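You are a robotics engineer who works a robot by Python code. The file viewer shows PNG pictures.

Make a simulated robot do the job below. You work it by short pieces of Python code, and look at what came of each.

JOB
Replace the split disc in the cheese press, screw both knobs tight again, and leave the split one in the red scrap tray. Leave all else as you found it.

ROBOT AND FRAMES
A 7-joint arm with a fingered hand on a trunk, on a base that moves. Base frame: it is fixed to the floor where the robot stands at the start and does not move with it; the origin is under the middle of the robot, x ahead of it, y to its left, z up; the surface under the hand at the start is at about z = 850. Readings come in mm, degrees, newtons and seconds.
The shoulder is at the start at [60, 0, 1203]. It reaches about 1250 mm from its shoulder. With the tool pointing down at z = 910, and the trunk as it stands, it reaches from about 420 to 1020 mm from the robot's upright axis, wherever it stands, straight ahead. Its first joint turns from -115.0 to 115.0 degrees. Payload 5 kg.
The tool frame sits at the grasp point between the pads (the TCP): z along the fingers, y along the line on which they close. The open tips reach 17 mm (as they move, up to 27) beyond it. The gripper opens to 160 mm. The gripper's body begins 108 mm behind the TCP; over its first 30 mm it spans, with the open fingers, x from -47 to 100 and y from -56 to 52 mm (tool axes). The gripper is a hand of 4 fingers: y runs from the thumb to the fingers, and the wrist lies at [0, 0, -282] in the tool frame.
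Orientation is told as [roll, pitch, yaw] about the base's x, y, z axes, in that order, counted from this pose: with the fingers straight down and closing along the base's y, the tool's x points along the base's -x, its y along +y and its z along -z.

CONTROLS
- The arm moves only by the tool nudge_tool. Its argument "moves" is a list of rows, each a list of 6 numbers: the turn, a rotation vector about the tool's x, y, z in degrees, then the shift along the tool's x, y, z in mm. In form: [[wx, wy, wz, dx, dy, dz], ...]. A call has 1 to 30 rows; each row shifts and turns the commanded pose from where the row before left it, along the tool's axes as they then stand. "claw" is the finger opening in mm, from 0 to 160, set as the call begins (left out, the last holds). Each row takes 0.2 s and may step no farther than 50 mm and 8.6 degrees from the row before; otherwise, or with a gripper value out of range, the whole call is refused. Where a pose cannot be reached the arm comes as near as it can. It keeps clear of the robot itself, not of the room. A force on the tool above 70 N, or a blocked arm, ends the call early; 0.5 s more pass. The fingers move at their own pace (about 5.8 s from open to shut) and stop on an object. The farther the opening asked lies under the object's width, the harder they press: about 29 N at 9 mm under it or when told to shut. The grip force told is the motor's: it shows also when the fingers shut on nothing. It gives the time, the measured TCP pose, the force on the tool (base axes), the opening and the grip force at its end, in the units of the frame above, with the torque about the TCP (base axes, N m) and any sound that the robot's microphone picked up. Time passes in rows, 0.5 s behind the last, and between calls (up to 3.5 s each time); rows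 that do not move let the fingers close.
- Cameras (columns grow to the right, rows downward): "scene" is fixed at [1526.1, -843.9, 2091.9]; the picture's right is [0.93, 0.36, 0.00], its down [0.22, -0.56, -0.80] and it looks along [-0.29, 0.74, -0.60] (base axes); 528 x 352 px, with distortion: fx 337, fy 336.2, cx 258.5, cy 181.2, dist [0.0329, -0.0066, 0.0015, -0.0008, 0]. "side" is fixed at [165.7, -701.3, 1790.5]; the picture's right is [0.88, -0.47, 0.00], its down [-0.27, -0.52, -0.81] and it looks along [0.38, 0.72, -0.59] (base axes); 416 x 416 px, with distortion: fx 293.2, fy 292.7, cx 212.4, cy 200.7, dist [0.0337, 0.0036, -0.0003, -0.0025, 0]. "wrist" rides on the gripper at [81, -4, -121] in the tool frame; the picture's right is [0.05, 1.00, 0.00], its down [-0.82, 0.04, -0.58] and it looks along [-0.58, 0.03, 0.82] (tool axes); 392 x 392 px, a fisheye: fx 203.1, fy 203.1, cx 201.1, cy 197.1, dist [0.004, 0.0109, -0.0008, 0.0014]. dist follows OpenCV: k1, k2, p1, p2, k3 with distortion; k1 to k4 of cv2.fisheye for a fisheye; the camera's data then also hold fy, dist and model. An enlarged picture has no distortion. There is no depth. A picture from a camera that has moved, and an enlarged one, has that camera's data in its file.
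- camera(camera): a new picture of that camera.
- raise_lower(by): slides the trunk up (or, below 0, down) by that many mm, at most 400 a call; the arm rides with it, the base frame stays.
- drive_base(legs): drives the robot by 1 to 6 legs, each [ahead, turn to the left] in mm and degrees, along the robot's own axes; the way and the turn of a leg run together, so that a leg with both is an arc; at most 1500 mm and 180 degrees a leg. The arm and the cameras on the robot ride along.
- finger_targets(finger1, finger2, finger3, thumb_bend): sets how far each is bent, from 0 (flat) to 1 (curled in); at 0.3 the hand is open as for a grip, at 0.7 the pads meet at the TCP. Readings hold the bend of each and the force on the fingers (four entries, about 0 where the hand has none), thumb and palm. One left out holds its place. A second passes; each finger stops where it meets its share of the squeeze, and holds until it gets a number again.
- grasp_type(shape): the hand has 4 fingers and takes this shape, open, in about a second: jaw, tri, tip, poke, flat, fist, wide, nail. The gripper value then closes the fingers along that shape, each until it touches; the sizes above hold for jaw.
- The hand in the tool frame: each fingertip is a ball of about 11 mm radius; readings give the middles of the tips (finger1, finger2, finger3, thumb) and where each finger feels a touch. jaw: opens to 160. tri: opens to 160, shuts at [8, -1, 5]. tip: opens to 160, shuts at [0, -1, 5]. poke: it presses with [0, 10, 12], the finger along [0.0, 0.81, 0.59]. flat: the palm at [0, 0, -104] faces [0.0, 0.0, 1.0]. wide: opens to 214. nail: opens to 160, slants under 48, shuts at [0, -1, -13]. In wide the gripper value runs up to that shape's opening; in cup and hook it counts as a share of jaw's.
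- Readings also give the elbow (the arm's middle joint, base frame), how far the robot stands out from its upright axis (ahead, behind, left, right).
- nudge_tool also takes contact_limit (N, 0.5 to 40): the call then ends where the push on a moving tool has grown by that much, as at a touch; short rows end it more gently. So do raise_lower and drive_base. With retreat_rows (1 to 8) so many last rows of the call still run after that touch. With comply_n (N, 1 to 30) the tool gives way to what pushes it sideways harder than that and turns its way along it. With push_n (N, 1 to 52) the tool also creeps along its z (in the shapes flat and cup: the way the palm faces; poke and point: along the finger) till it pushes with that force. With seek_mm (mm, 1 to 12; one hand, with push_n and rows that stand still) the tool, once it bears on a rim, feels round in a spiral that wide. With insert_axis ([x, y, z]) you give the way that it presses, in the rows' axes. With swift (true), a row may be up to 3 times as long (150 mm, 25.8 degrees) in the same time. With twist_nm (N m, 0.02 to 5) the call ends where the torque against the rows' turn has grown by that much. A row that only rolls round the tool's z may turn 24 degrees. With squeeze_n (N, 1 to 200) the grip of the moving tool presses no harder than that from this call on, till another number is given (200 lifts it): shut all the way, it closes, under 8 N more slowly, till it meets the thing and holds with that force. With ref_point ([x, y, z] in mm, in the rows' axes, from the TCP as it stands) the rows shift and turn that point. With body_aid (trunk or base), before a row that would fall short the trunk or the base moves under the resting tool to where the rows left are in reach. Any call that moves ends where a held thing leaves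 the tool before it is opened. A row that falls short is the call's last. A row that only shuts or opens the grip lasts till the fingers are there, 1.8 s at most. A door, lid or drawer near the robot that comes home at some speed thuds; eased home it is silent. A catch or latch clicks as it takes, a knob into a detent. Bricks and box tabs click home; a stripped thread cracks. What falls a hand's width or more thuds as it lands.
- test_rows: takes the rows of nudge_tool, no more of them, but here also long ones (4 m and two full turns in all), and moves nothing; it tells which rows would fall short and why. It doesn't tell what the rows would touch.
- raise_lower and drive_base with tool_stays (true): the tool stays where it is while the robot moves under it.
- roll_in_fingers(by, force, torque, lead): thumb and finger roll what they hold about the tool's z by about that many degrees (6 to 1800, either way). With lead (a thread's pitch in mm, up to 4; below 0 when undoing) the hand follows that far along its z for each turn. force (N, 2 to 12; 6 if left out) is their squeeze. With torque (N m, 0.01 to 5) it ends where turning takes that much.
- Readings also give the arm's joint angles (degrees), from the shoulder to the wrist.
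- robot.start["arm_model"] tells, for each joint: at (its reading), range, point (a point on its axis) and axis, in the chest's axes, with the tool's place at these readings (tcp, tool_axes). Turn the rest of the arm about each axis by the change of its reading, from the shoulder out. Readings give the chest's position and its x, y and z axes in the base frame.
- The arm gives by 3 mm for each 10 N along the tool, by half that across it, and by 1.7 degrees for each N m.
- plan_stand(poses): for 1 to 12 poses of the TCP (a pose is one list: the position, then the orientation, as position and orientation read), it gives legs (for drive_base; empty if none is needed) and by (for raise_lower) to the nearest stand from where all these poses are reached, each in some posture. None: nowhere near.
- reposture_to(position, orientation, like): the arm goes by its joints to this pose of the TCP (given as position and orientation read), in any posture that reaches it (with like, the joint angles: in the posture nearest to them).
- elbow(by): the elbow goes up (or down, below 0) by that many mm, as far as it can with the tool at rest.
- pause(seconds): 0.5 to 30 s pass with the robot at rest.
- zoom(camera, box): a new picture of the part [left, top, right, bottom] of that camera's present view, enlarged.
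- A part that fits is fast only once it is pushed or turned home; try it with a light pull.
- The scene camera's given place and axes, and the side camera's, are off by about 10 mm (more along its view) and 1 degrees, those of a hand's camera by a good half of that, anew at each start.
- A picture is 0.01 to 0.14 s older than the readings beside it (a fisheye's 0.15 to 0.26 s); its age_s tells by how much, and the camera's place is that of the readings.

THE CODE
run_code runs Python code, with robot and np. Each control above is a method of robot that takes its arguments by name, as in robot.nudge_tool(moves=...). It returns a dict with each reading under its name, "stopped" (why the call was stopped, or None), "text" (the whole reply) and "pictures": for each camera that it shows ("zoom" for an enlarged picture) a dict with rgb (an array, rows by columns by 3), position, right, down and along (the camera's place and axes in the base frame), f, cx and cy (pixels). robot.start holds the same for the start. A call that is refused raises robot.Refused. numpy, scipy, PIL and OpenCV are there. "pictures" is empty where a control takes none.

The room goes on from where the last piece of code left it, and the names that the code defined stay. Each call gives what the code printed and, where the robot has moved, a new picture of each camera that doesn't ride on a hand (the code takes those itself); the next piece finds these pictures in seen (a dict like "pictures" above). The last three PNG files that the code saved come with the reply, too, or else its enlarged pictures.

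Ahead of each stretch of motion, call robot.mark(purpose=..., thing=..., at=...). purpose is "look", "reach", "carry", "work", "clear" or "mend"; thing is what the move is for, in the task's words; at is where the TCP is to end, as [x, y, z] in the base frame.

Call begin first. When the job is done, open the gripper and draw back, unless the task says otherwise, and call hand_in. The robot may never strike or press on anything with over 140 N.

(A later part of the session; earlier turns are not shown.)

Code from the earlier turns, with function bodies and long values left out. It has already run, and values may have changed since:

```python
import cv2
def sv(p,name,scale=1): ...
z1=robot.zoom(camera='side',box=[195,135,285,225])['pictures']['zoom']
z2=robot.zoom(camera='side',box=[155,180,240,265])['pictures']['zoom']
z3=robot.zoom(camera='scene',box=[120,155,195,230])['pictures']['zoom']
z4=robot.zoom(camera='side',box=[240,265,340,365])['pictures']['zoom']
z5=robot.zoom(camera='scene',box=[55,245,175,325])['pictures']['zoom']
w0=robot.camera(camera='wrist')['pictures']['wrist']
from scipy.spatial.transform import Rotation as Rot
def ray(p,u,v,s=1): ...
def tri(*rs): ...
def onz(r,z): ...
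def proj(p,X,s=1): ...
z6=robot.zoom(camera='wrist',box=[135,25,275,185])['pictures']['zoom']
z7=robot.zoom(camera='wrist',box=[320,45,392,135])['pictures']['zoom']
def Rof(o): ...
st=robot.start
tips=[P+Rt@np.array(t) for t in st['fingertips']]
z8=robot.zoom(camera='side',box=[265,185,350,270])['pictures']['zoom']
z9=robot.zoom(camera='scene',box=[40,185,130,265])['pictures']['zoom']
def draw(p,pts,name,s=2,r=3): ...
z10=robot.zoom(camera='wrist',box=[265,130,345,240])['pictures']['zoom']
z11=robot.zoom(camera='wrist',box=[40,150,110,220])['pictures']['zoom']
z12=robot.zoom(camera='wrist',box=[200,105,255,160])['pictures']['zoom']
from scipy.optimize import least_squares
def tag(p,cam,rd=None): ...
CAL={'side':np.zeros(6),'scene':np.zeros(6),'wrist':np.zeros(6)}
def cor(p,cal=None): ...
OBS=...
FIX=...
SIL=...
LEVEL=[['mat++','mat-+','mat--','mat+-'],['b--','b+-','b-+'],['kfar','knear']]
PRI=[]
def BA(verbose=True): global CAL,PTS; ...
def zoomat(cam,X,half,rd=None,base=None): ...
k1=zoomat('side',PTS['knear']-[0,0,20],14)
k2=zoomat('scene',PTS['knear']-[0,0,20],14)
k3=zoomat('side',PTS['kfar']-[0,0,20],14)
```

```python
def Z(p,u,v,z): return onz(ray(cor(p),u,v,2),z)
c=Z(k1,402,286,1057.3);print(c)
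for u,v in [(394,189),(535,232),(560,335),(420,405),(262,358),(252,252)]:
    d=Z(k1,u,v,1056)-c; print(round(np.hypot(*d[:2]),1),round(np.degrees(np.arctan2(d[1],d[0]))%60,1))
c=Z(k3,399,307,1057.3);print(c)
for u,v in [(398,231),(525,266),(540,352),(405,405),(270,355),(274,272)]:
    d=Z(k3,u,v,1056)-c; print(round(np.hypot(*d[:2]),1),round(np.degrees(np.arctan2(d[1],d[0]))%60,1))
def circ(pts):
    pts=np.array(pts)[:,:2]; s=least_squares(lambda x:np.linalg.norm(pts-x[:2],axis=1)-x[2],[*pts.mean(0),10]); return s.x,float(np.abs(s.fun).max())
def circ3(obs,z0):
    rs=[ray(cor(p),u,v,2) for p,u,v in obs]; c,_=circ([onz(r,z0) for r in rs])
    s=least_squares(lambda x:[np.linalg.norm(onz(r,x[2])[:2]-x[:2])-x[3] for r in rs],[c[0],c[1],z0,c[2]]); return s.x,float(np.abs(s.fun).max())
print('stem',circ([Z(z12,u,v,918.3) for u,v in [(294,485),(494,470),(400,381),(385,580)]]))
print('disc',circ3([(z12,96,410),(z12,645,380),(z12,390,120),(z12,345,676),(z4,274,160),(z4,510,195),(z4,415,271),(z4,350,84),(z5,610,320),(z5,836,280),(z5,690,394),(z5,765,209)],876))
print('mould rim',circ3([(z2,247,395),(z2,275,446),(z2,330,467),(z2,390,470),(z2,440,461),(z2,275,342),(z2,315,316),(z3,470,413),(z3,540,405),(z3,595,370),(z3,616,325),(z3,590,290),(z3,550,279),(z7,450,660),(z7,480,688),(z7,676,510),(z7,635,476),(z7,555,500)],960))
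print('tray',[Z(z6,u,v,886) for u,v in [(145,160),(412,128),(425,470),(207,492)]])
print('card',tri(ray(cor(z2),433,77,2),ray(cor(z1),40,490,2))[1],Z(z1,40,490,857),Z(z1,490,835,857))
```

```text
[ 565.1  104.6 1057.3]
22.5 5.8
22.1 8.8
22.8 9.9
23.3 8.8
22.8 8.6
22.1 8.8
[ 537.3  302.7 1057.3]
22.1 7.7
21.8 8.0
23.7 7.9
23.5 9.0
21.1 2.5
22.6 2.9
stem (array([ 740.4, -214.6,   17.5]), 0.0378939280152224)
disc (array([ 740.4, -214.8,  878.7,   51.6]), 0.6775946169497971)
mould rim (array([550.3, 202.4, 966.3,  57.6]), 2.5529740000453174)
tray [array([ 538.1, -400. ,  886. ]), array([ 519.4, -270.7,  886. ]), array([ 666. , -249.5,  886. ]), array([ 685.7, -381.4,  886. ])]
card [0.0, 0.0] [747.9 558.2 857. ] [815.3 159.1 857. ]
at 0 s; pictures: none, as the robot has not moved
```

```python
from scipy.interpolate import CubicSpline
RD=robot.start; YAW=0.1
def upd(r,quiet=False):
    global RD,YAW
    RD=r
    if not quiet: show(r)
    return r
def show(r):
    print('t',r['time'],'pos',r['position'],'ori',r['orientation'],'F',r['contact_force'],'T',r['wrist_torque'],'gap',r['finger_gap'],'grip',r['grip_force'],'ff',r['finger forces'],'j7',r['joint angles'][6],'stop',r['stopped'])
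    extra=[l for l in r['text'].split('\n') if not any(l.startswith(k) for k in robot.start.keys())]
    if extra: print('   ',extra)
def rows_from(poses,P=None,R=None):
    P=np.array(RD['position'],float) if P is None else P; R=Rof(RD['orientation']) if R is None else R
    rows=[]
    for p,Rn in poses:
        rows.append([*Rot.from_matrix(R.T@Rn).as_rotvec(degrees=True),*(R.T@(np.array(p)-P))]); P=np.array(p,float);R=Rn
    return np.round(rows,3).tolist()
def path(pts,rad=40):
    pts=[np.array(p,float) for p in pts]; out=[pts[0]]
    for i in range(1,len(pts)-1):
        a,b,c=pts[i-1],pts[i],pts[i+1]; la=np.linalg.norm(a-b);lc=np.linalg.norm(c-b)
        ra=min(rad,la*(0.99 if i==1 else .5));rc=min(rad,lc*(0.99 if i==len(pts)-2 else .5))
        p0=b+(a-b)/la*ra;p1=b+(c-b)/lc*rc
        out+=[(1-t)**2*p0+2*t*(1-t)*b+t*t*p1 for t in np.linspace(0,1,15)]
    out.append(pts[-1]); out=np.array(out); s=np.r_[0,np.cumsum(np.linalg.norm(np.diff(out,axis=0),axis=1))]
    return (lambda f:np.array([np.interp(f*s[-1],s,out[:,k]) for k in range(3)])),s[-1]
def prof(n):
    w=np.minimum(np.minimum(np.arange(1,n+1),np.arange(n,0,-1)),3).astype(float); return np.cumsum(w)/w.sum()
def plan(to,dyaw=0,via=(),v=40,rad=40,yaw=None,yr=(0,1)):
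    o=RD['orientation']
    if yaw is not None: dyaw=dyaw+((yaw-o[2]-dyaw+180)%360-180)
    f,L=path([RD['position'],*via,to],rad)
    for n in range(1,61):
        fr=prof(n); g=np.clip((fr-yr[0])/(yr[1]-yr[0]),0,1)
        if np.diff(np.r_[0,fr]).max()*L<=v and np.diff(np.r_[0,g]).max()*abs(dyaw)<=8.5: break
    return rows_from([(f(a),Rof([o[0]*(1-a),o[1]*(1-a),o[2]+dyaw*b])) for a,b in zip(fr,g)])
def go(to,dyaw=0,via=(),v=40,rad=40,yaw=None,yr=(0,1),**kw):
    rows=plan(to,dyaw,via,v,rad,yaw,yr)
    while rows:
        r=upd(robot.nudge_tool(moves=rows[:30],**kw)); rows=rows[30:]
        if r['stopped']: break
    return r
def wcam(): return tag(robot.camera(camera='wrist')['pictures']['wrist'],'wrist',RD)
KN=PTS['knear'].copy();KF=PTS['kfar'].copy()
H=[KN[0],KN[1],1110]
rows=plan(H,-232,via=[[KN[0]+10,KN[1]-25,1190]],rad=120); print(len(rows))
print(robot.test_rows(moves=rows[:30])['text'])
print(robot.test_rows(moves=rows_from([(H,Rof([0,0,0]))])+[[0,0,232,0,0,0],[0,0,0,0,0,55],[0,0,-300,0,0,0]])['text'])
```

```text
30
every row is in reach
fingertips at the last pose, as now bent (base frame): [[512.0, 25.0, 1104.0], [494.0, 49.0, 1104.0], [476.0, 72.0, 1104.0], [638.0, 160.0, 1107.0]]
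every row is in reach
fingertips at the last pose, as now bent (base frame): [[470.0, 110.0, 1049.0], [482.0, 138.0, 1049.0], [493.0, 166.0, 1049.0], [650.0, 69.0, 1051.0]]
at 0 s; pictures: scene, side
```

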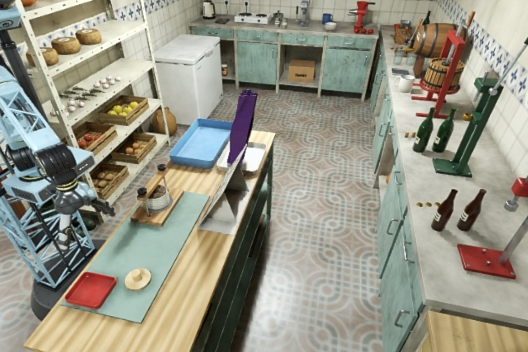

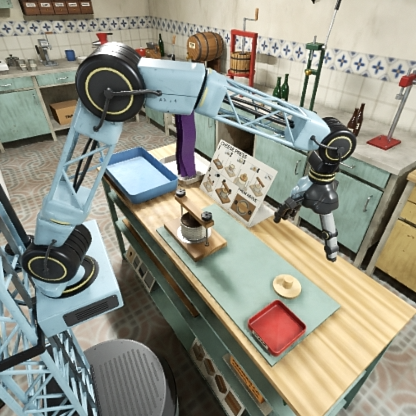

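```python
robot.mark(purpose='reach',thing='near knob',at=[KN[0],KN[1],1054])
upd(robot.grasp_type(shape='tip')); print(RD['fingertips'])
r=go(H,-232,via=[[KN[0]+10,KN[1]-25,1190]],rad=120,claw=64)
print(r['text'])
w1=wcam(); 
a1=zoomat('wrist',KN,60,RD)
draw(cor(w1),[KN,KF],'a.png');draw(cor(a1),[KN]+[w1['P']+w1['R']@np.array(t) for t in RD['fingertips']],'b.png')
s1=zoomat('side',KN+[0,0,40],35); draw(cor(s1),[KN]+[w1['P']+w1['R']@np.array(t) for t in RD['fingertips']],'c.png')
```

```text
t 0.9 pos [677.8, -289.7, 1232.0] ori [0.1, -0.1, 0.1] F [-0.2, 0.0, 0.3] T [0.01, 0.01, 0.01] gap 160.0 grip 0.0 ff [0.0, 0.1, 0.1, 0.0, 0.0, 0.1] j7 -113.6 stop None
[[30.2, 124.4, -13.7], [0.4, 89.7, 6.9], [-29.9, 124.2, -14.2], [-0.1, -93.4, 4.8]]
t 7.5 pos [564.7, 103.4, 1109.6] ori [0.2, 0.2, 127.8] F [0.0, -0.3, -0.1] T [-0.02, 0.01, -0.02] gap 64.3 grip 0.2 ff [0.0, 0.1, 0.1, 0.0, 0.1, 0.0] j7 150.1 stop None
    ["joints allow a turn about the tool's z of: [80.0, -360.0]"]
time: 7.5
position: [564.7, 103.4, 1109.6]
orientation: [0.2, 0.2, 127.8]
contact_force: [0.0, -0.3, -0.1]
wrist_torque: [-0.02, 0.01, -0.02]
finger_gap: 64.3
grip_force: 0.2
shape: tip
bend: [0.02, 0.54, 0.02, 0.54]
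finger forces: [0.0, 0.1, 0.1, 0.0, 0.1, 0.0]
fingertips: [[30.0, 121.5, -13.1], [-0.2, 42.3, 6.0], [-30.0, 121.6, -13.2], [-0.2, -45.5, 3.4]]
joint angles: [-23.6, 13.2, -13.3, 121.0, 3.9, 46.2, 150.1]
elbow: [205.9, 52.3, 1677.9]
joints allow a turn about the tool's z of: [80.0, -360.0]
trunk travel left (down, up): [-558.0, 432.0]
robot x, y, heading: [1.5, 0.3, 0.5]
stands out: [646.0, 310.0, 350.0, 350.0]
chest position: [0.7, 0.2, 1202.8]
chest axes: [[1.0, 0.0, 0.0], [0.0, 1.0, -0.0001], [0.0, 0.0001, 1.0]]
at 8 s; pictures: scene, side, a.png, b.png, c.png
```

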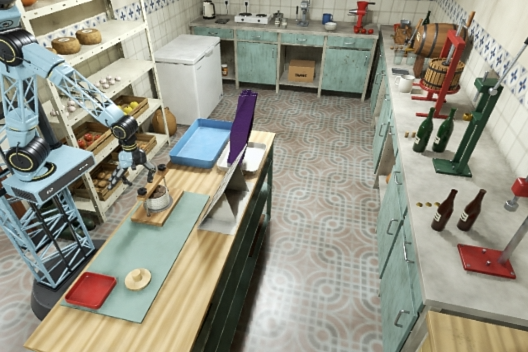

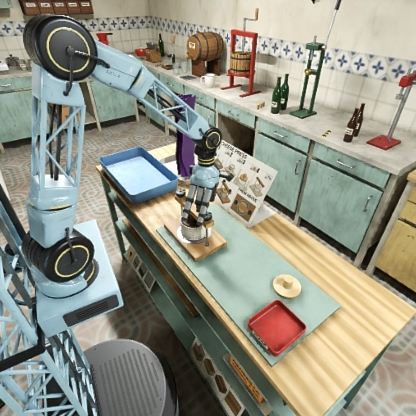

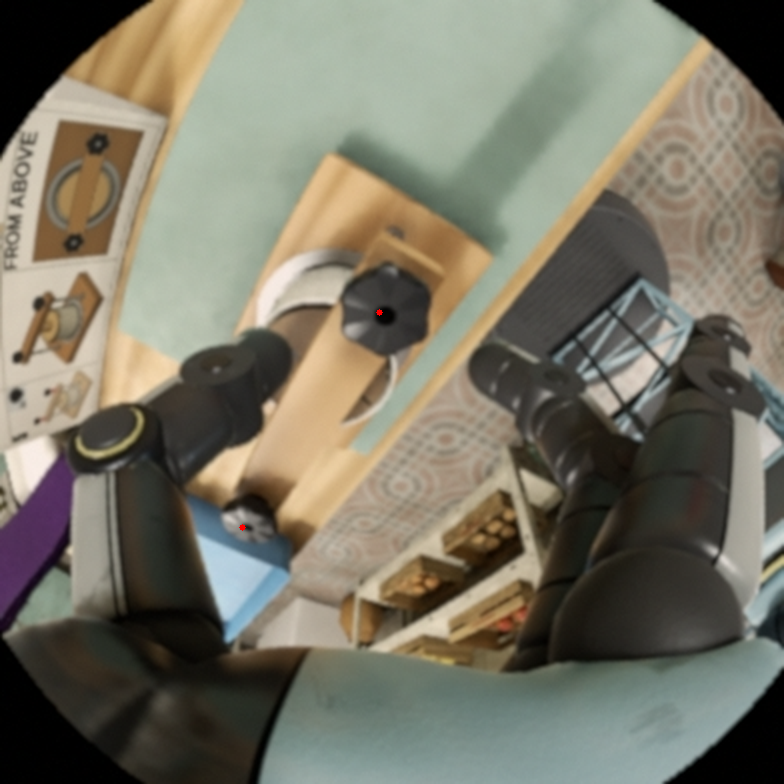

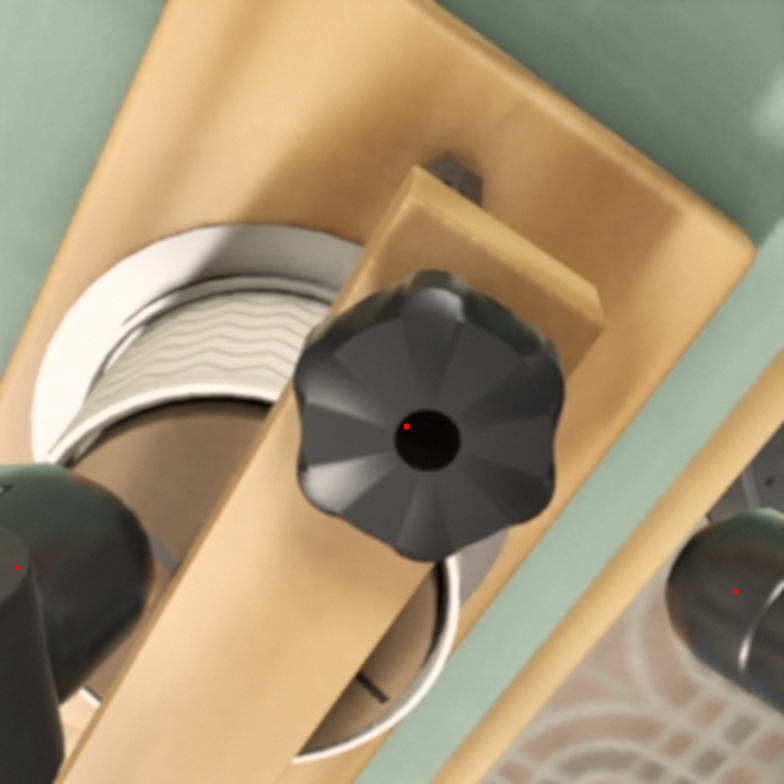

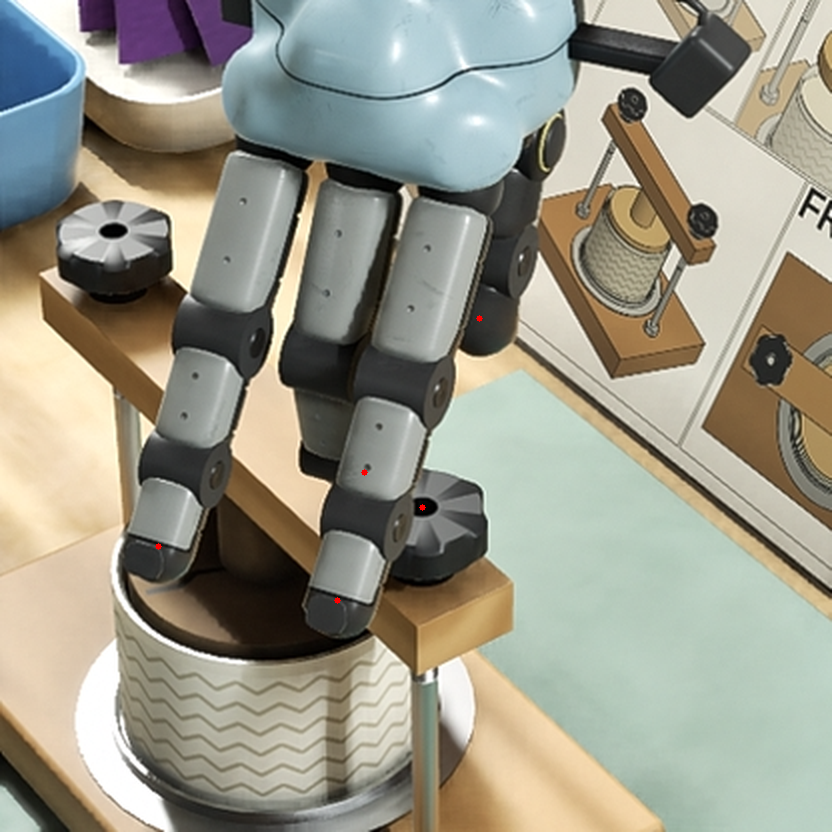

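```python
a2=zoomat('wrist',KF,30,RD); sv(a2,'a.png',2)
a3=zoomat('wrist',PTS['mat++'],25,RD); sv(a3,'b.png',2)
def hole(p,u,v,thr=None,rad=60):
    g=cv2.GaussianBlur(p['rgb'].astype(np.float32).mean(2),(0,0),0.8); u=int(u/2);v=int(v/2)
    thr=thr or g[v,u]+12
    n,lab=cv2.connectedComponents((g<thr).astype(np.uint8)); m=lab==lab[v,u]; ys,xs=np.nonzero(m)
    return (xs.mean()+.5)*2-.5,(ys.mean()+.5)*2-.5,2*np.sqrt(m.sum()/np.pi)
print(hole(a1,427,440))
```

```text
(np.float64(427.38519637462235), np.float64(439.5181268882175), np.float64(29.03247455203703))
at 8 s; pictures: a.png, b.png
```

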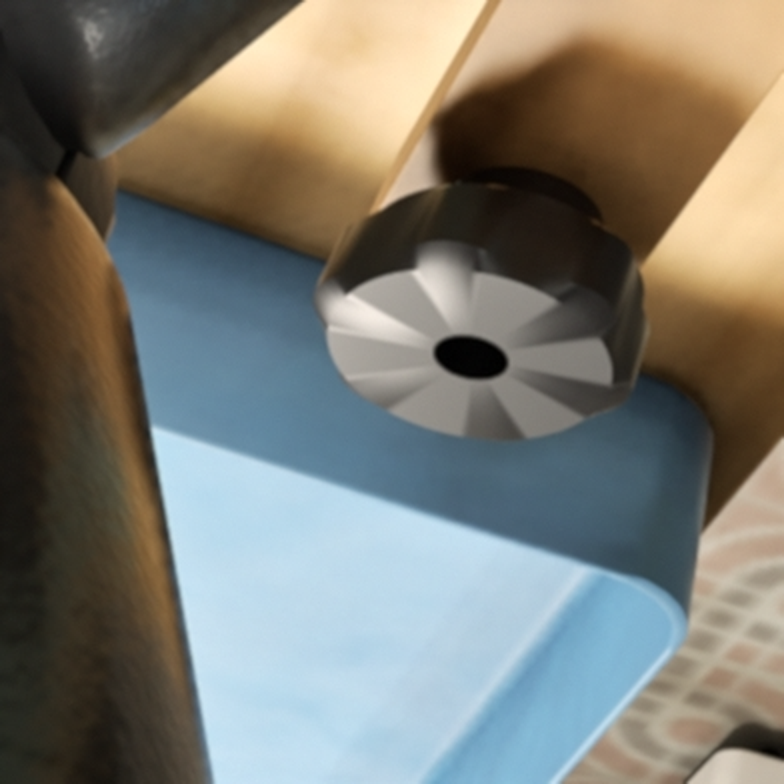

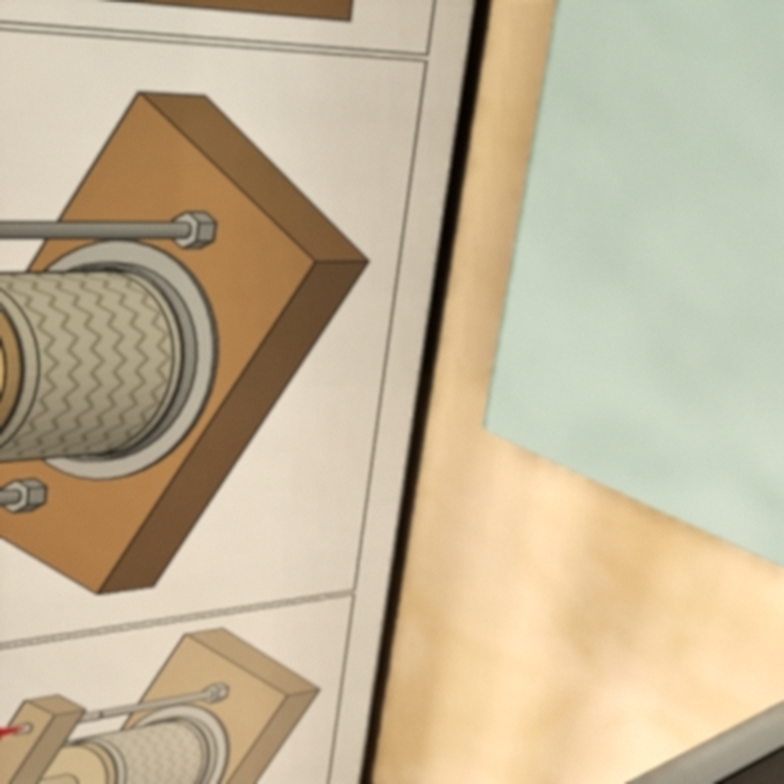

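```python
OBS['knear']=[(k1,402,286),(k2,497,277),(z7,578,599),(a1,427.4,439.5)]
OBS['kfar']=[(k3,399,307),(z3,564,102),(a2,471,357)]
OBS['mat++'].append((a3,485,428))
OBS['bar+-']=[(k1,629,472),(k2,559,481),(a1,413,193)]
OBS['bar--']=[(k1,391,586),(k2,367,447),(a1,604,322)]
OBS['bar+-lo']=[(k1,628,592),(k2,582,566),(z7,416,645),(a1,414,166)]
OBS['bar--lo']=[(k1,393,708),(k2,391,533),(z7,455,568),(a1,597,288)]
del OBS['b--'],OBS['b+-'],OBS['b-+']; LEVEL=[LEVEL[0],LEVEL[2]]
tp=[w1['P']+w1['R']@np.array(t) for t in RD['fingertips']]
SIL+=[(a1,u,v,tp[1],0) for u,v in [(667,595),(680,550),(715,520),(685,640)]]+[(a1,u,v,tp[3],1) for u,v in [(155,565),(135,510),(100,480),(140,625)]]
BA()
```

```text
cost 34.96486393386823 179 rad [11.  12.6]
side [-9.43, -2.9, 4.97, -0.68, 0.02, -0.08] [3.6 2.6 2.9 0.1 0.2 0.2]
scene [2.38, 13.04, -21.89, -1.17, -0.14, 0.33] [4.8 3.6 6.6 0.1 0.2 0.2]
wrist [-4.44, 6.37, -0.56, -0.15, 0.26, -0.39] [0.7 0.6 0.9 0.1 0.1 0.1]
kfar [ 535.   303.1 1057.2] [1.1 1.9 1.4] [0.5, 0.5, 0.1]
knear [ 562.8  104.8 1057.2] [0.6 0.8 1.4] [0.4, 0.4, 0.1, 0.1]
bar-- [ 547.3   77.2 1032.2] [0.6 0.7 1.6] [0.2, 0.5, 0.1]
bar+- [ 585.7   82.4 1032.7] [0.6 0.8 1.7] [0.3, 0.7, 0.1]
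bar--lo [ 546.9   77.  1011. ] [0.6 0.7 1.5] [0.4, 0.3, 0.4, 0.4]
bar+-lo [ 585.7   82.9 1012.1] [0.5 0.7 1.5] [0.9, 1.1, 0.5, 0.3]
mat++ [752.5 383.3 862.3] [1.5 2.3 2.1] [1.0, 1.6, 0.1]
mat-+ [410.4 335.3 862.3] [1.4 2.2 2.1] [1.4, 0.4]
stem [ 738.1 -216.9  919.4] [1.  0.7 2.1] [0.5, 0.4, 0.1]
mat-- [ 518.6 -414.7  862.6] [1.2 0.9 2.1] [0.6, 1.1, 0.1]
mat+- [ 862.7 -367.2  862.3] [1.8 1.1 2.1] [1.6, 1.8, 0.2]
at 8 s; pictures: none, as the robot has not moved
```

```python
KN=PTS['knear'].copy();KF=PTS['kfar'].copy()
PC=np.array([0,-0.8,0])
def tcp_for(X,yaw,z): 
    p=np.array([X[0],X[1],z])-Rof([0,0,yaw])@PC; return p
T=tcp_for(KN,128,1055)
robot.mark(purpose='reach',thing='near knob',at=T.tolist())
go(T,yaw=128,v=15,claw=56)
r=upd(robot.nudge_tool(moves=[[0]*6],claw=30)); print(r['text'])
a=zoomat('wrist',KN,60,RD); sv(a,'a.png',2)
sv(zoomat('scene',KN,22),'b.png',2)
```

```text
t 9.2 pos [562.9, 104.8, 1055.9] ori [0.0, -0.4, 127.9] F [0.3, -1.4, -0.2] T [-0.01, -0.01, 0.01] gap 57.3 grip 0.0 ff [0.0, 0.0, 0.1, 0.1, 0.0, 0.1] j7 147.9 stop None
    ["joints allow a turn about the tool's z of: [80.0, -360.0]"]
t 10.5 pos [562.7, 106.5, 1054.7] ori [0.0, -0.4, 127.7] F [-0.4, 3.5, 0.5] T [-0.01, 0.06, -0.05] gap 41.1 grip 29.6 ff [0.0, 26.1, 0.0, 0.1, 27.4, 0.0] j7 147.9 stop None
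    ['mean force: [0.07, 0.68, 0.2]', 'touch: [-, [1.8, 22.2, 6.5], -, [2.0, -23.5, 3.6]]', "joints allow a turn about the tool's z of: [80.0, -360.0]"]
time: 10.5
position: [562.7, 106.5, 1054.7]
orientation: [0.0, -0.4, 127.7]
contact_force: [-0.4, 3.5, 0.5]
mean force: [0.07, 0.68, 0.2]
wrist_torque: [-0.01, 0.06, -0.05]
finger_gap: 41.1
grip_force: 29.6
shape: tip
bend: [0.13, 0.61, 0.13, 0.59]
finger forces: [0.0, 26.1, 0.0, 0.1, 27.4, 0.0]
fingertips: [[29.4, 111.2, -3.8], [-0.6, 28.8, 6.3], [-30.4, 111.3, -4.4], [-0.4, -33.1, 3.7]]
touch: [-, [1.8, 22.2, 6.5], -, [2.0, -23.5, 3.6]]
joint angles: [-22.7, 17.7, -12.6, 123.5, 6.4, 39.7, 147.9]
elbow: [238.2, 65.7, 1665.2]
joints allow a turn about the tool's z of: [80.0, -360.0]
trunk travel left (down, up): [-558.0, 432.0]
robot x, y, heading: [1.5, 0.3, 0.5]
stands out: [641.0, 310.0, 350.0, 350.0]
chest position: [0.7, 0.5, 1202.8]
chest axes: [[1.0, 0.0002, 0.0], [-0.0002, 1.0, -0.0004], [0.0, 0.0004, 1.0]]
at 10 s; pictures: scene, side, a.png, b.png
```

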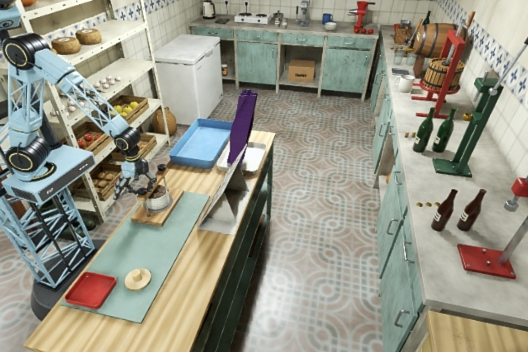

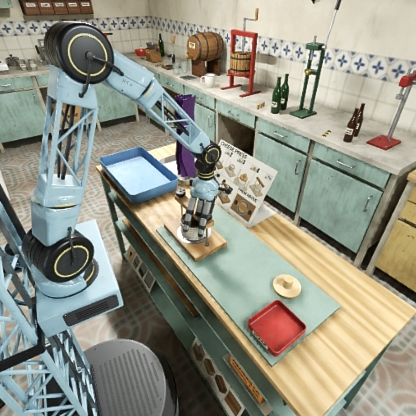

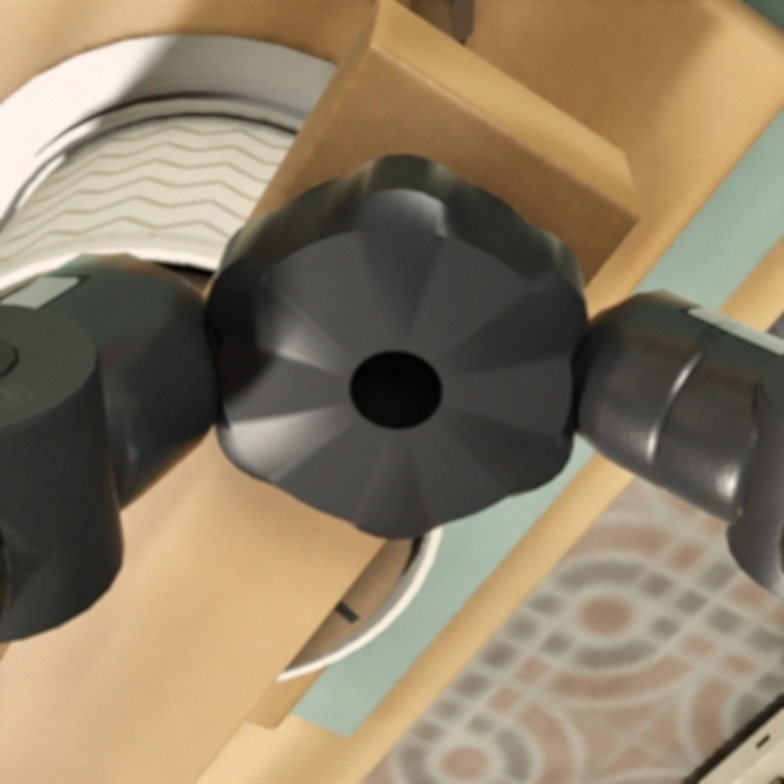

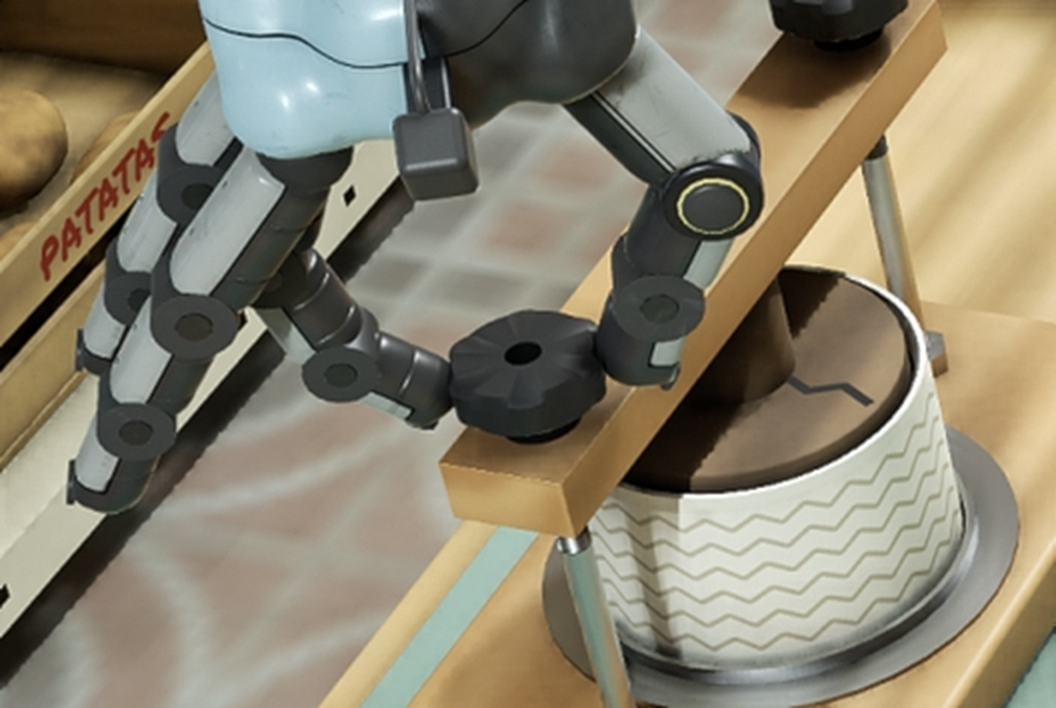

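```python
def intool(p,X): return p['R'].T@(np.array(X)-p['P'])
g0=a
u,v,_=hole(a,396,390); print(intool(a,Z(a,u,v,1057.2)),Z(a,u,v,1057.2),_)
robot.mark(purpose='work',thing='near knob',at=T.tolist())
REF=[0.8,-0.7,0]
r=upd(robot.nudge_tool(moves=[[0,0,-d,0,0,-d/360*1.5] for d in (2,3,4,5,6,8,8,8,8,8)],ref_point=REF,twist_nm=1.2))
print(r['fingertips'])
a=zoomat('wrist',KN,60,RD); draw(cor(a),[KN,PTS['bar--'],PTS['bar+-']],'a.png')
s=zoomat('side',(KN+KF)/2-[0,0,60],45);draw(cor(s),[KN,KF,PTS['bar--'],PTS['bar+-']],'b.png')
```

```text
[ 3.1  0.1 -2.5] [ 564.5  104.  1057.2] 40.41740139958547
t 12.9 pos [562.5, 104.1, 1055.6] ori [0.1, -0.2, -171.7] F [-4.5, -1.4, 3.0] T [-0.1, 0.05, -0.05] gap 40.2 grip 28.1 ff [0.1, 28.2, 0.0, 0.0, 27.5, 0.1] j7 92.9 stop None
    ['touch: [-, [1.6, 22.6, 5.2], -, [2.3, -22.8, 3.9]]', "joints allow a turn about the tool's z of: [140.0, -330.0]"]
[[30.1, 99.9, 3.0], [-0.2, 29.7, 6.4], [-30.3, 100.3, 3.0], [-0.2, -31.8, 3.7]]
at 13 s; pictures: scene, side, a.png, b.png
```

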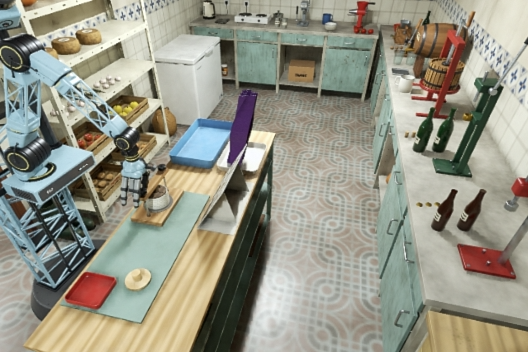

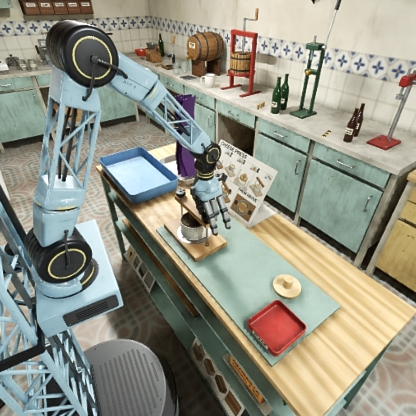

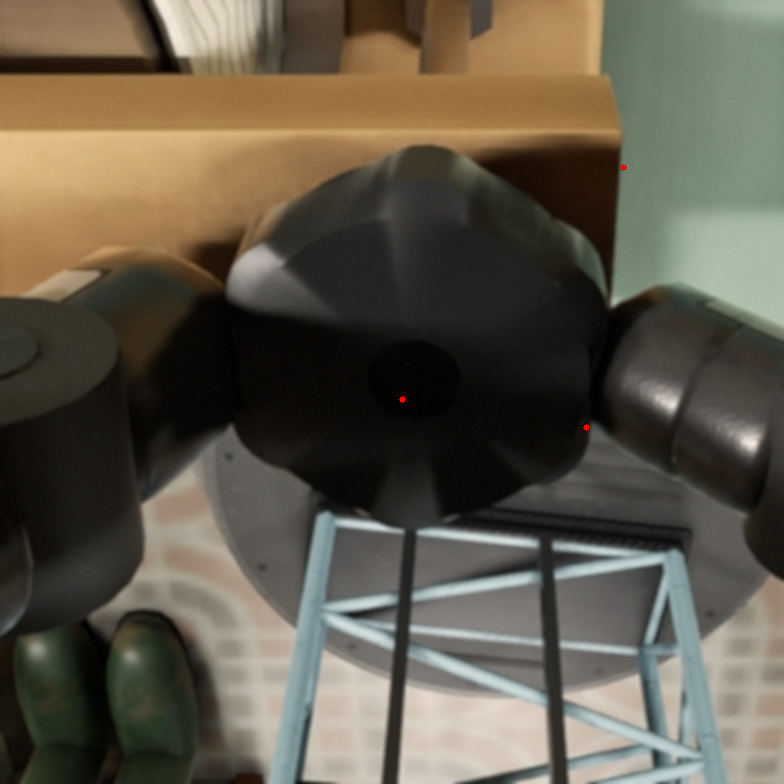

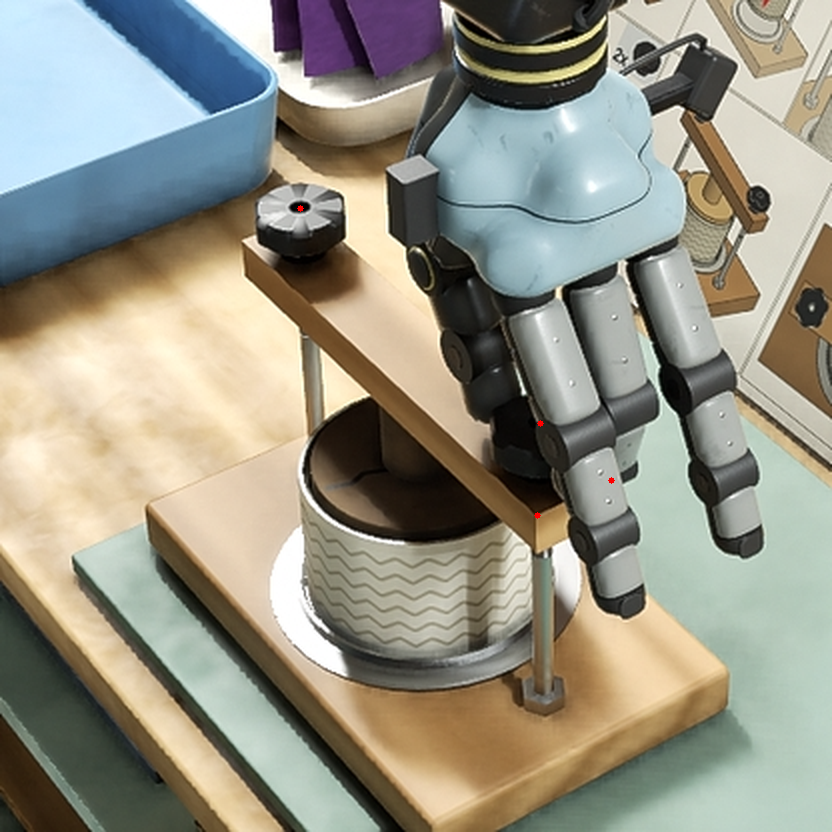

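```python
def turn_rows(deg,lead,step=20):
    n=1
    while np.diff(np.r_[0,prof(n)]).max()*abs(deg)>step: n+=1
    return [[0,0,float(d),0,0,float(d/360*lead)] for d in np.diff(np.r_[0,prof(n)])*deg]
REF=[2.0,-0.3,0]
try:
    r=upd(robot.nudge_tool(moves=turn_rows(-240,3,16),ref_point=REF,twist_nm=1.0))
except robot.Refused as e:
    print('refused',e)
print(RD['fingertips'])
a=zoomat('wrist',KN,60,RD); draw(cor(a),[KN,PTS['bar--'],PTS['bar+-']],'a.png')
s=zoomat('scene',KN-[0,0,20],14);draw(cor(s),[KN,KF,PTS['bar--'],PTS['bar+-']],'b.png')
```

```text
t 16.8 pos [565.1, 106.9, 1055.9] ori [0.2, -0.1, 68.5] F [-1.1, 2.8, 0.4] T [0.08, 0.13, -0.05] gap 39.8 grip 29.1 ff [0.0, 27.8, 0.0, 0.0, 26.0, 0.0] j7 -120.1 stop None
    ['touch: [-, [1.7, 23.6, 6.6], -, [2.0, -22.4, 4.2]]', "joints allow a turn about the tool's z of: [360.0, -90.0]"]
[[30.1, 99.9, 3.0], [-0.2, 29.7, 6.4], [-30.3, 100.3, 3.0], [-0.2, -31.8, 3.7]]
at 17 s; pictures: scene, side, a.png, b.png
```

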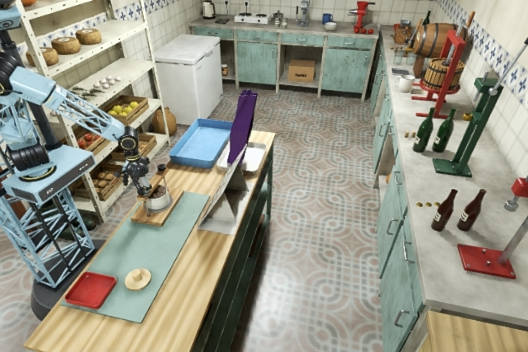

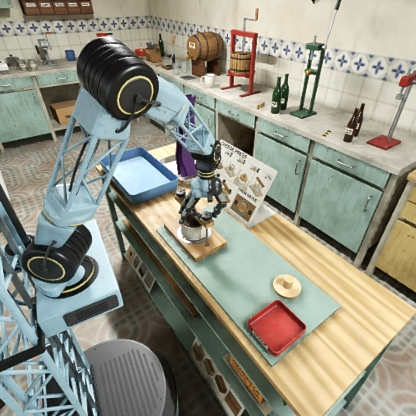

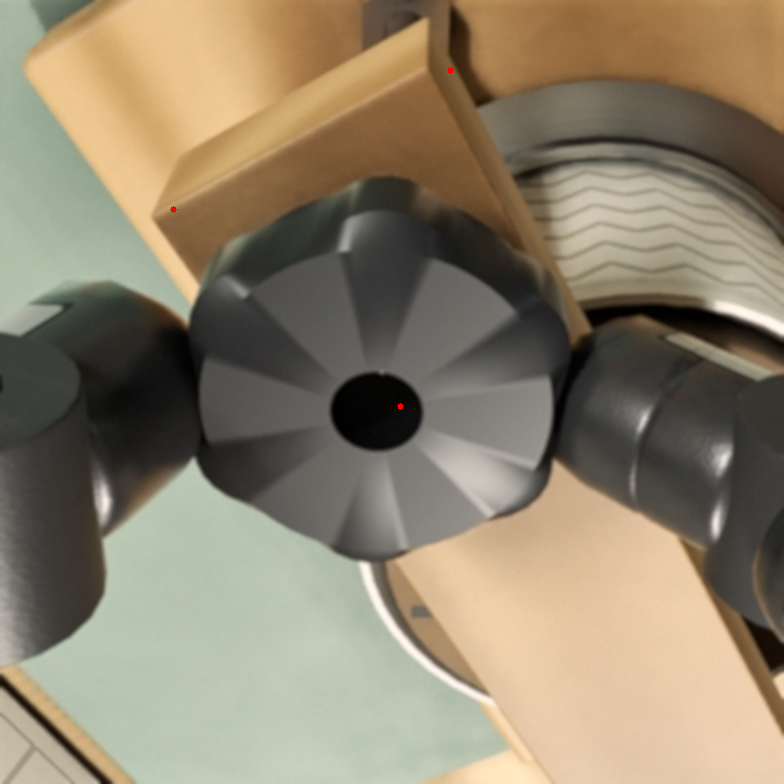

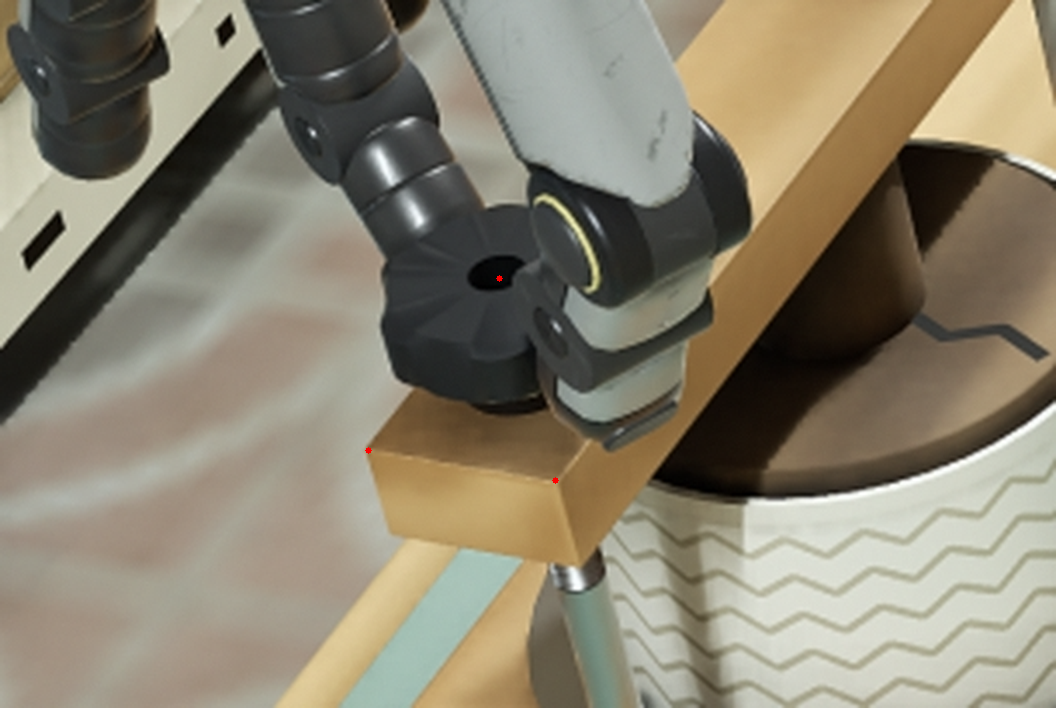

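```python
Z6=[0]*6
def grip(c,**kw): return upd(robot.nudge_tool(moves=[Z6],claw=c,**kw))
def rewind(deg,dz=0):
    grip(56)
    rows=turn_rows(deg,0,23)
    for r_ in rows: r_[5]=dz*r_[2]/deg
    upd(robot.nudge_tool(moves=rows,ref_point=REF))
    grip(30)
rewind(300,0.5)
a=zoomat('wrist',KN,60,RD); print(intool(a,Z(a,*hole(a,*proj(cor(a),KN,2))[:2],1058.4)))
r=upd(robot.nudge_tool(moves=turn_rows(-300,3.5,20)+[Z6]*2,ref_point=REF,twist_nm=1.0))
a=zoomat('wrist',KN,60,RD); draw(cor(a),[KN,PTS['bar--'],PTS['bar+-']],'a.png')
s=zoomat('scene',KN-[0,0,20],14);draw(cor(s),[KN,KF,PTS['bar--'],PTS['bar+-']],'b.png')
```

```text
t 18.3 pos [566.0, 105.0, 1055.9] ori [0.0, 0.0, 67.9] F [0.4, -0.1, -0.7] T [-0.01, -0.01, -0.01] gap 57.2 grip 0.1 ff [0.0, 0.1, 0.1, 0.1, 0.0, 0.1] j7 -119.8 stop None
    ['mean force: [-0.28, 1.23, 0.52]', "joints allow a turn about the tool's z of: [360.0, -90.0]"]
t 22.1 pos [563.4, 105.9, 1057.8] ori [-0.2, -0.2, 127.9] F [-0.5, 0.1, -0.2] T [0.0, -0.01, 0.02] gap 56.6 grip 0.1 ff [0.0, 0.0, 0.0, 0.0, 0.0, 0.0] j7 147.7 stop None
    ["joints allow a turn about the tool's z of: [80.0, -360.0]"]
t 23.4 pos [563.4, 106.8, 1055.9] ori [0.0, -0.3, 128.2] F [-2.3, 0.6, -1.2] T [-0.01, 0.04, -0.03] gap 41.2 grip 29.1 ff [0.1, 26.3, 0.0, 0.0, 24.5, 0.0] j7 147.4 stop None
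    ['mean force: [-1.21, 0.17, -0.01]', 'touch: [-, [1.9, 23.6, 5.8], -, [1.6, -23.2, 3.5]]', "joints allow a turn about the tool's z of: [80.0, -360.0]"]
[ 2.9 -0.  -2.5]
t 27.5 pos [566.6, 107.3, 1058.8] ori [0.2, 0.0, 68.0] F [2.1, 0.8, -4.6] T [0.01, 0.01, -0.03] gap 40.5 grip 28.8 ff [0.1, 25.8, 0.1, 0.0, 27.5, 0.0] j7 -119.9 stop None
    ['mean force: [1.24, 0.46, -3.45]', 'touch: [-, [2.0, 23.1, 5.8], -, [2.0, -23.4, 3.9]]', "joints allow a turn about the tool's z of: [360.0, -90.0]"]
at 28 s; pictures: scene, side, a.png, b.png
```

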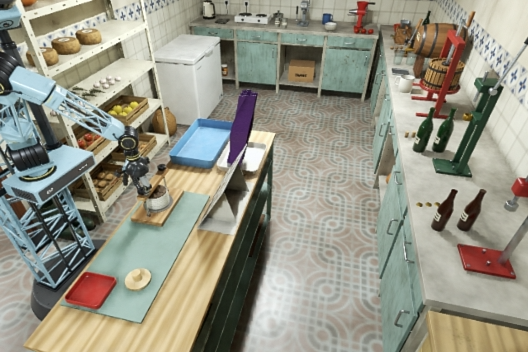

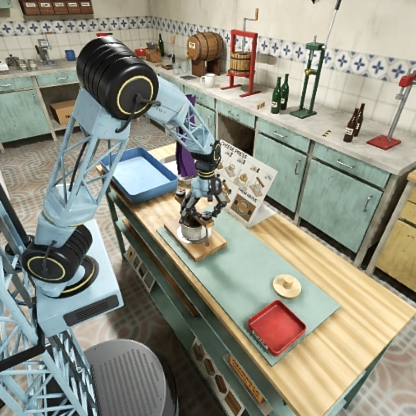

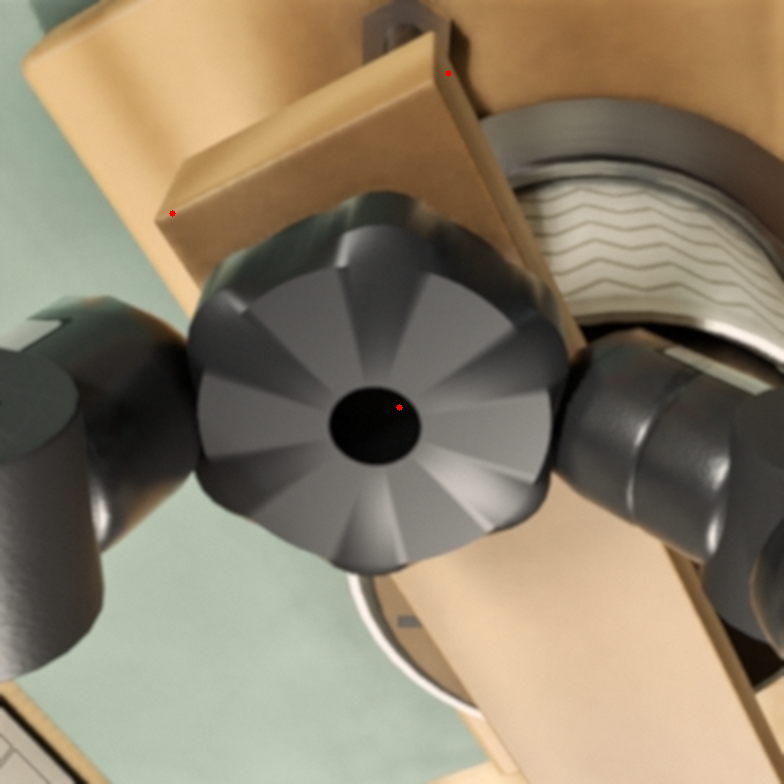

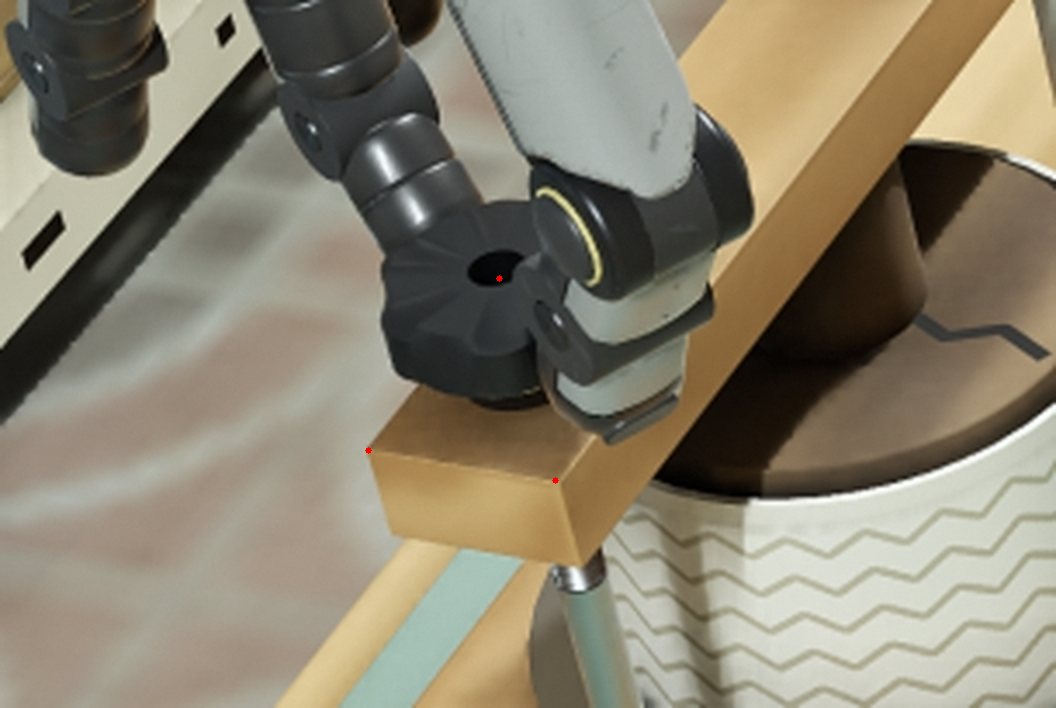

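```python
NST=2
def stroke():
    global NST
    rewind(300,2.0)
    r=upd(robot.nudge_tool(moves=turn_rows(-300,3.9,20)+[Z6]*2,ref_point=REF,twist_nm=1.0)); NST+=1
    return r
for i in range(3):
    r=stroke()
    if r['stopped'] or r['mean force'][2]>-2.0: break
print(NST)
a=zoomat('wrist',KN,60,RD); draw(cor(a),[KN,PTS['bar--'],PTS['bar+-']],'a.png')
s=zoomat('scene',KN-[0,0,20],14);draw(cor(s),[KN,KF,PTS['bar--'],PTS['bar+-']],'b.png')
```

```text
t 29.6 pos [566.7, 107.4, 1058.6] ori [0.1, 0.0, 67.9] F [0.0, 0.3, -0.3] T [-0.01, -0.03, -0.01] gap 56.6 grip 0.2 ff [0.0, 0.0, 0.0, 0.0, 0.0, 0.0] j7 -119.6 stop None
    ['mean force: [-0.1, -0.08, 0.21]', "joints allow a turn about the tool's z of: [360.0, -90.0]"]
t 33.5 pos [563.8, 106.2, 1059.0] ori [-0.5, -0.3, 127.8] F [0.3, 0.7, -0.4] T [0.01, 0.01, -0.01] gap 56.5 grip 0.0 ff [0.0, 0.1, 0.0, 0.0, 0.1, 0.0] j7 147.8 stop None
    ["joints allow a turn about the tool's z of: [80.0, -360.0]"]
t 35.5 pos [563.6, 106.4, 1058.5] ori [-0.3, -0.4, 128.2] F [-0.2, 1.6, -4.5] T [0.0, 0.05, -0.01] gap 41.6 grip 28.9 ff [0.0, 24.3, 0.0, 0.0, 24.4, 0.0] j7 147.5 stop None
    ['mean force: [-0.65, 0.5, -0.5]', 'touch: [-, [1.8, 23.5, 6.2], -, [1.9, -23.1, 3.3]]', "joints allow a turn about the tool's z of: [80.0, -360.0]"]
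t 39.7 pos [566.3, 107.8, 1059.6] ori [0.2, -0.2, 68.3] F [-2.2, 1.9, -8.7] T [0.06, -0.05, -0.03] gap 41.1 grip 28.6 ff [0.0, 25.5, 0.0, 0.0, 23.1, 0.0] j7 -121.0 stop None
    ['mean force: [-0.05, 2.82, -8.41]', 'touch: [-, [1.6, 22.3, 6.5], -, [1.4, -23.8, 2.8]]', "joints allow a turn about the tool's z of: [360.0, -90.0]"]
t 42.6 pos [564.1, 106.1, 1058.9] ori [0.2, -0.2, 68.3] F [0.3, 0.1, 0.0] T [-0.01, -0.03, 0.0] gap 56.4 grip 0.2 ff [0.0, 0.0, 0.0, 0.0, 0.0, 0.0] j7 -120.8 stop None
    ['mean force: [-0.01, 0.03, -0.43]', "joints allow a turn about the tool's z of: [360.0, -90.0]"]
t 46.5 pos [564.2, 106.7, 1061.1] ori [-0.3, -0.2, 127.6] F [-0.2, 0.9, -0.3] T [-0.03, -0.01, -0.01] gap 56.4 grip 0.0 ff [0.0, 0.0, 0.0, 0.1, 0.1, 0.0] j7 148.2 stop None
    ["joints allow a turn about the tool's z of: [80.0, -360.0]"]
t 47.8 pos [563.0, 107.3, 1060.2] ori [-0.2, -0.2, 127.9] F [-2.5, 0.6, 0.3] T [-0.02, 0.06, -0.04] gap 41.5 grip 29.1 ff [0.1, 25.7, 0.1, 0.0, 24.2, 0.1] j7 148.1 stop None
    ['mean force: [-1.22, 0.2, 0.11]', 'touch: [-, [1.2, 24.6, 6.2], -, [1.6, -21.9, 3.4]]', "joints allow a turn about the tool's z of: [80.0, -360.0]"]
t 52.0 pos [565.6, 106.7, 1061.6] ori [0.1, -0.4, 68.2] F [2.3, 0.9, -3.8] T [0.06, -0.01, -0.02] gap 40.4 grip 29.3 ff [0.1, 25.4, 0.0, 0.0, 26.8, 0.0] j7 -121.6 stop None
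    ['mean force: [2.59, 0.19, -3.8]', 'touch: [-, [1.6, 23.0, 6.4], -, [2.3, -23.2, 4.2]]', "joints allow a turn about the tool's z of: [360.0, -90.0]"]
t 54.1 pos [565.4, 106.7, 1061.9] ori [0.1, -0.4, 68.0] F [-1.3, -0.3, 0.7] T [0.02, -0.04, -0.01] gap 57.3 grip 0.0 ff [0.1, 0.0, 0.1, 0.0, 0.0, 0.0] j7 -121.6 stop None
    ['mean force: [0.3, -0.05, -0.41]', "joints allow a turn about the tool's z of: [360.0, -90.0]"]
t 58.1 pos [563.1, 105.3, 1062.8] ori [-0.3, -0.2, 128.0] F [0.1, -0.6, -0.5] T [0.0, 0.01, 0.03] gap 57.3 grip 0.1 ff [0.1, 0.0, 0.0, 0.0, 0.0, 0.1] j7 148.0 stop None
    ["joints allow a turn about the tool's z of: [80.0, -360.0]"]
t 59.4 pos [563.4, 106.7, 1062.3] ori [-0.2, -0.2, 128.1] F [-1.5, 1.5, 0.8] T [0.01, 0.02, 0.0] gap 40.9 grip 28.6 ff [0.1, 26.2, 0.0, 0.0, 25.6, 0.1] j7 147.9 stop None
    ['mean force: [-0.52, 0.21, 0.02]', 'touch: [-, [2.0, 23.1, 5.9], -, [1.8, -22.6, 3.1]]', "joints allow a turn about the tool's z of: [80.0, -360.0]"]
t 63.7 pos [564.6, 106.0, 1066.8] ori [-0.2, -0.3, 67.9] F [0.4, 0.0, -0.3] T [0.01, -0.06, -0.02] gap 40.2 grip 28.8 ff [0.0, 26.0, 0.1, 0.0, 27.1, 0.0] j7 -122.5 stop None
    ['mean force: [1.79, 0.91, -0.35]', 'touch: [-, [1.8, 23.1, 5.7], -, [2.1, -23.1, 3.5]]', "joints allow a turn about the tool's z of: [360.0, -90.0]"]
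5
at 64 s; pictures: scene, side, a.png, b.png
```

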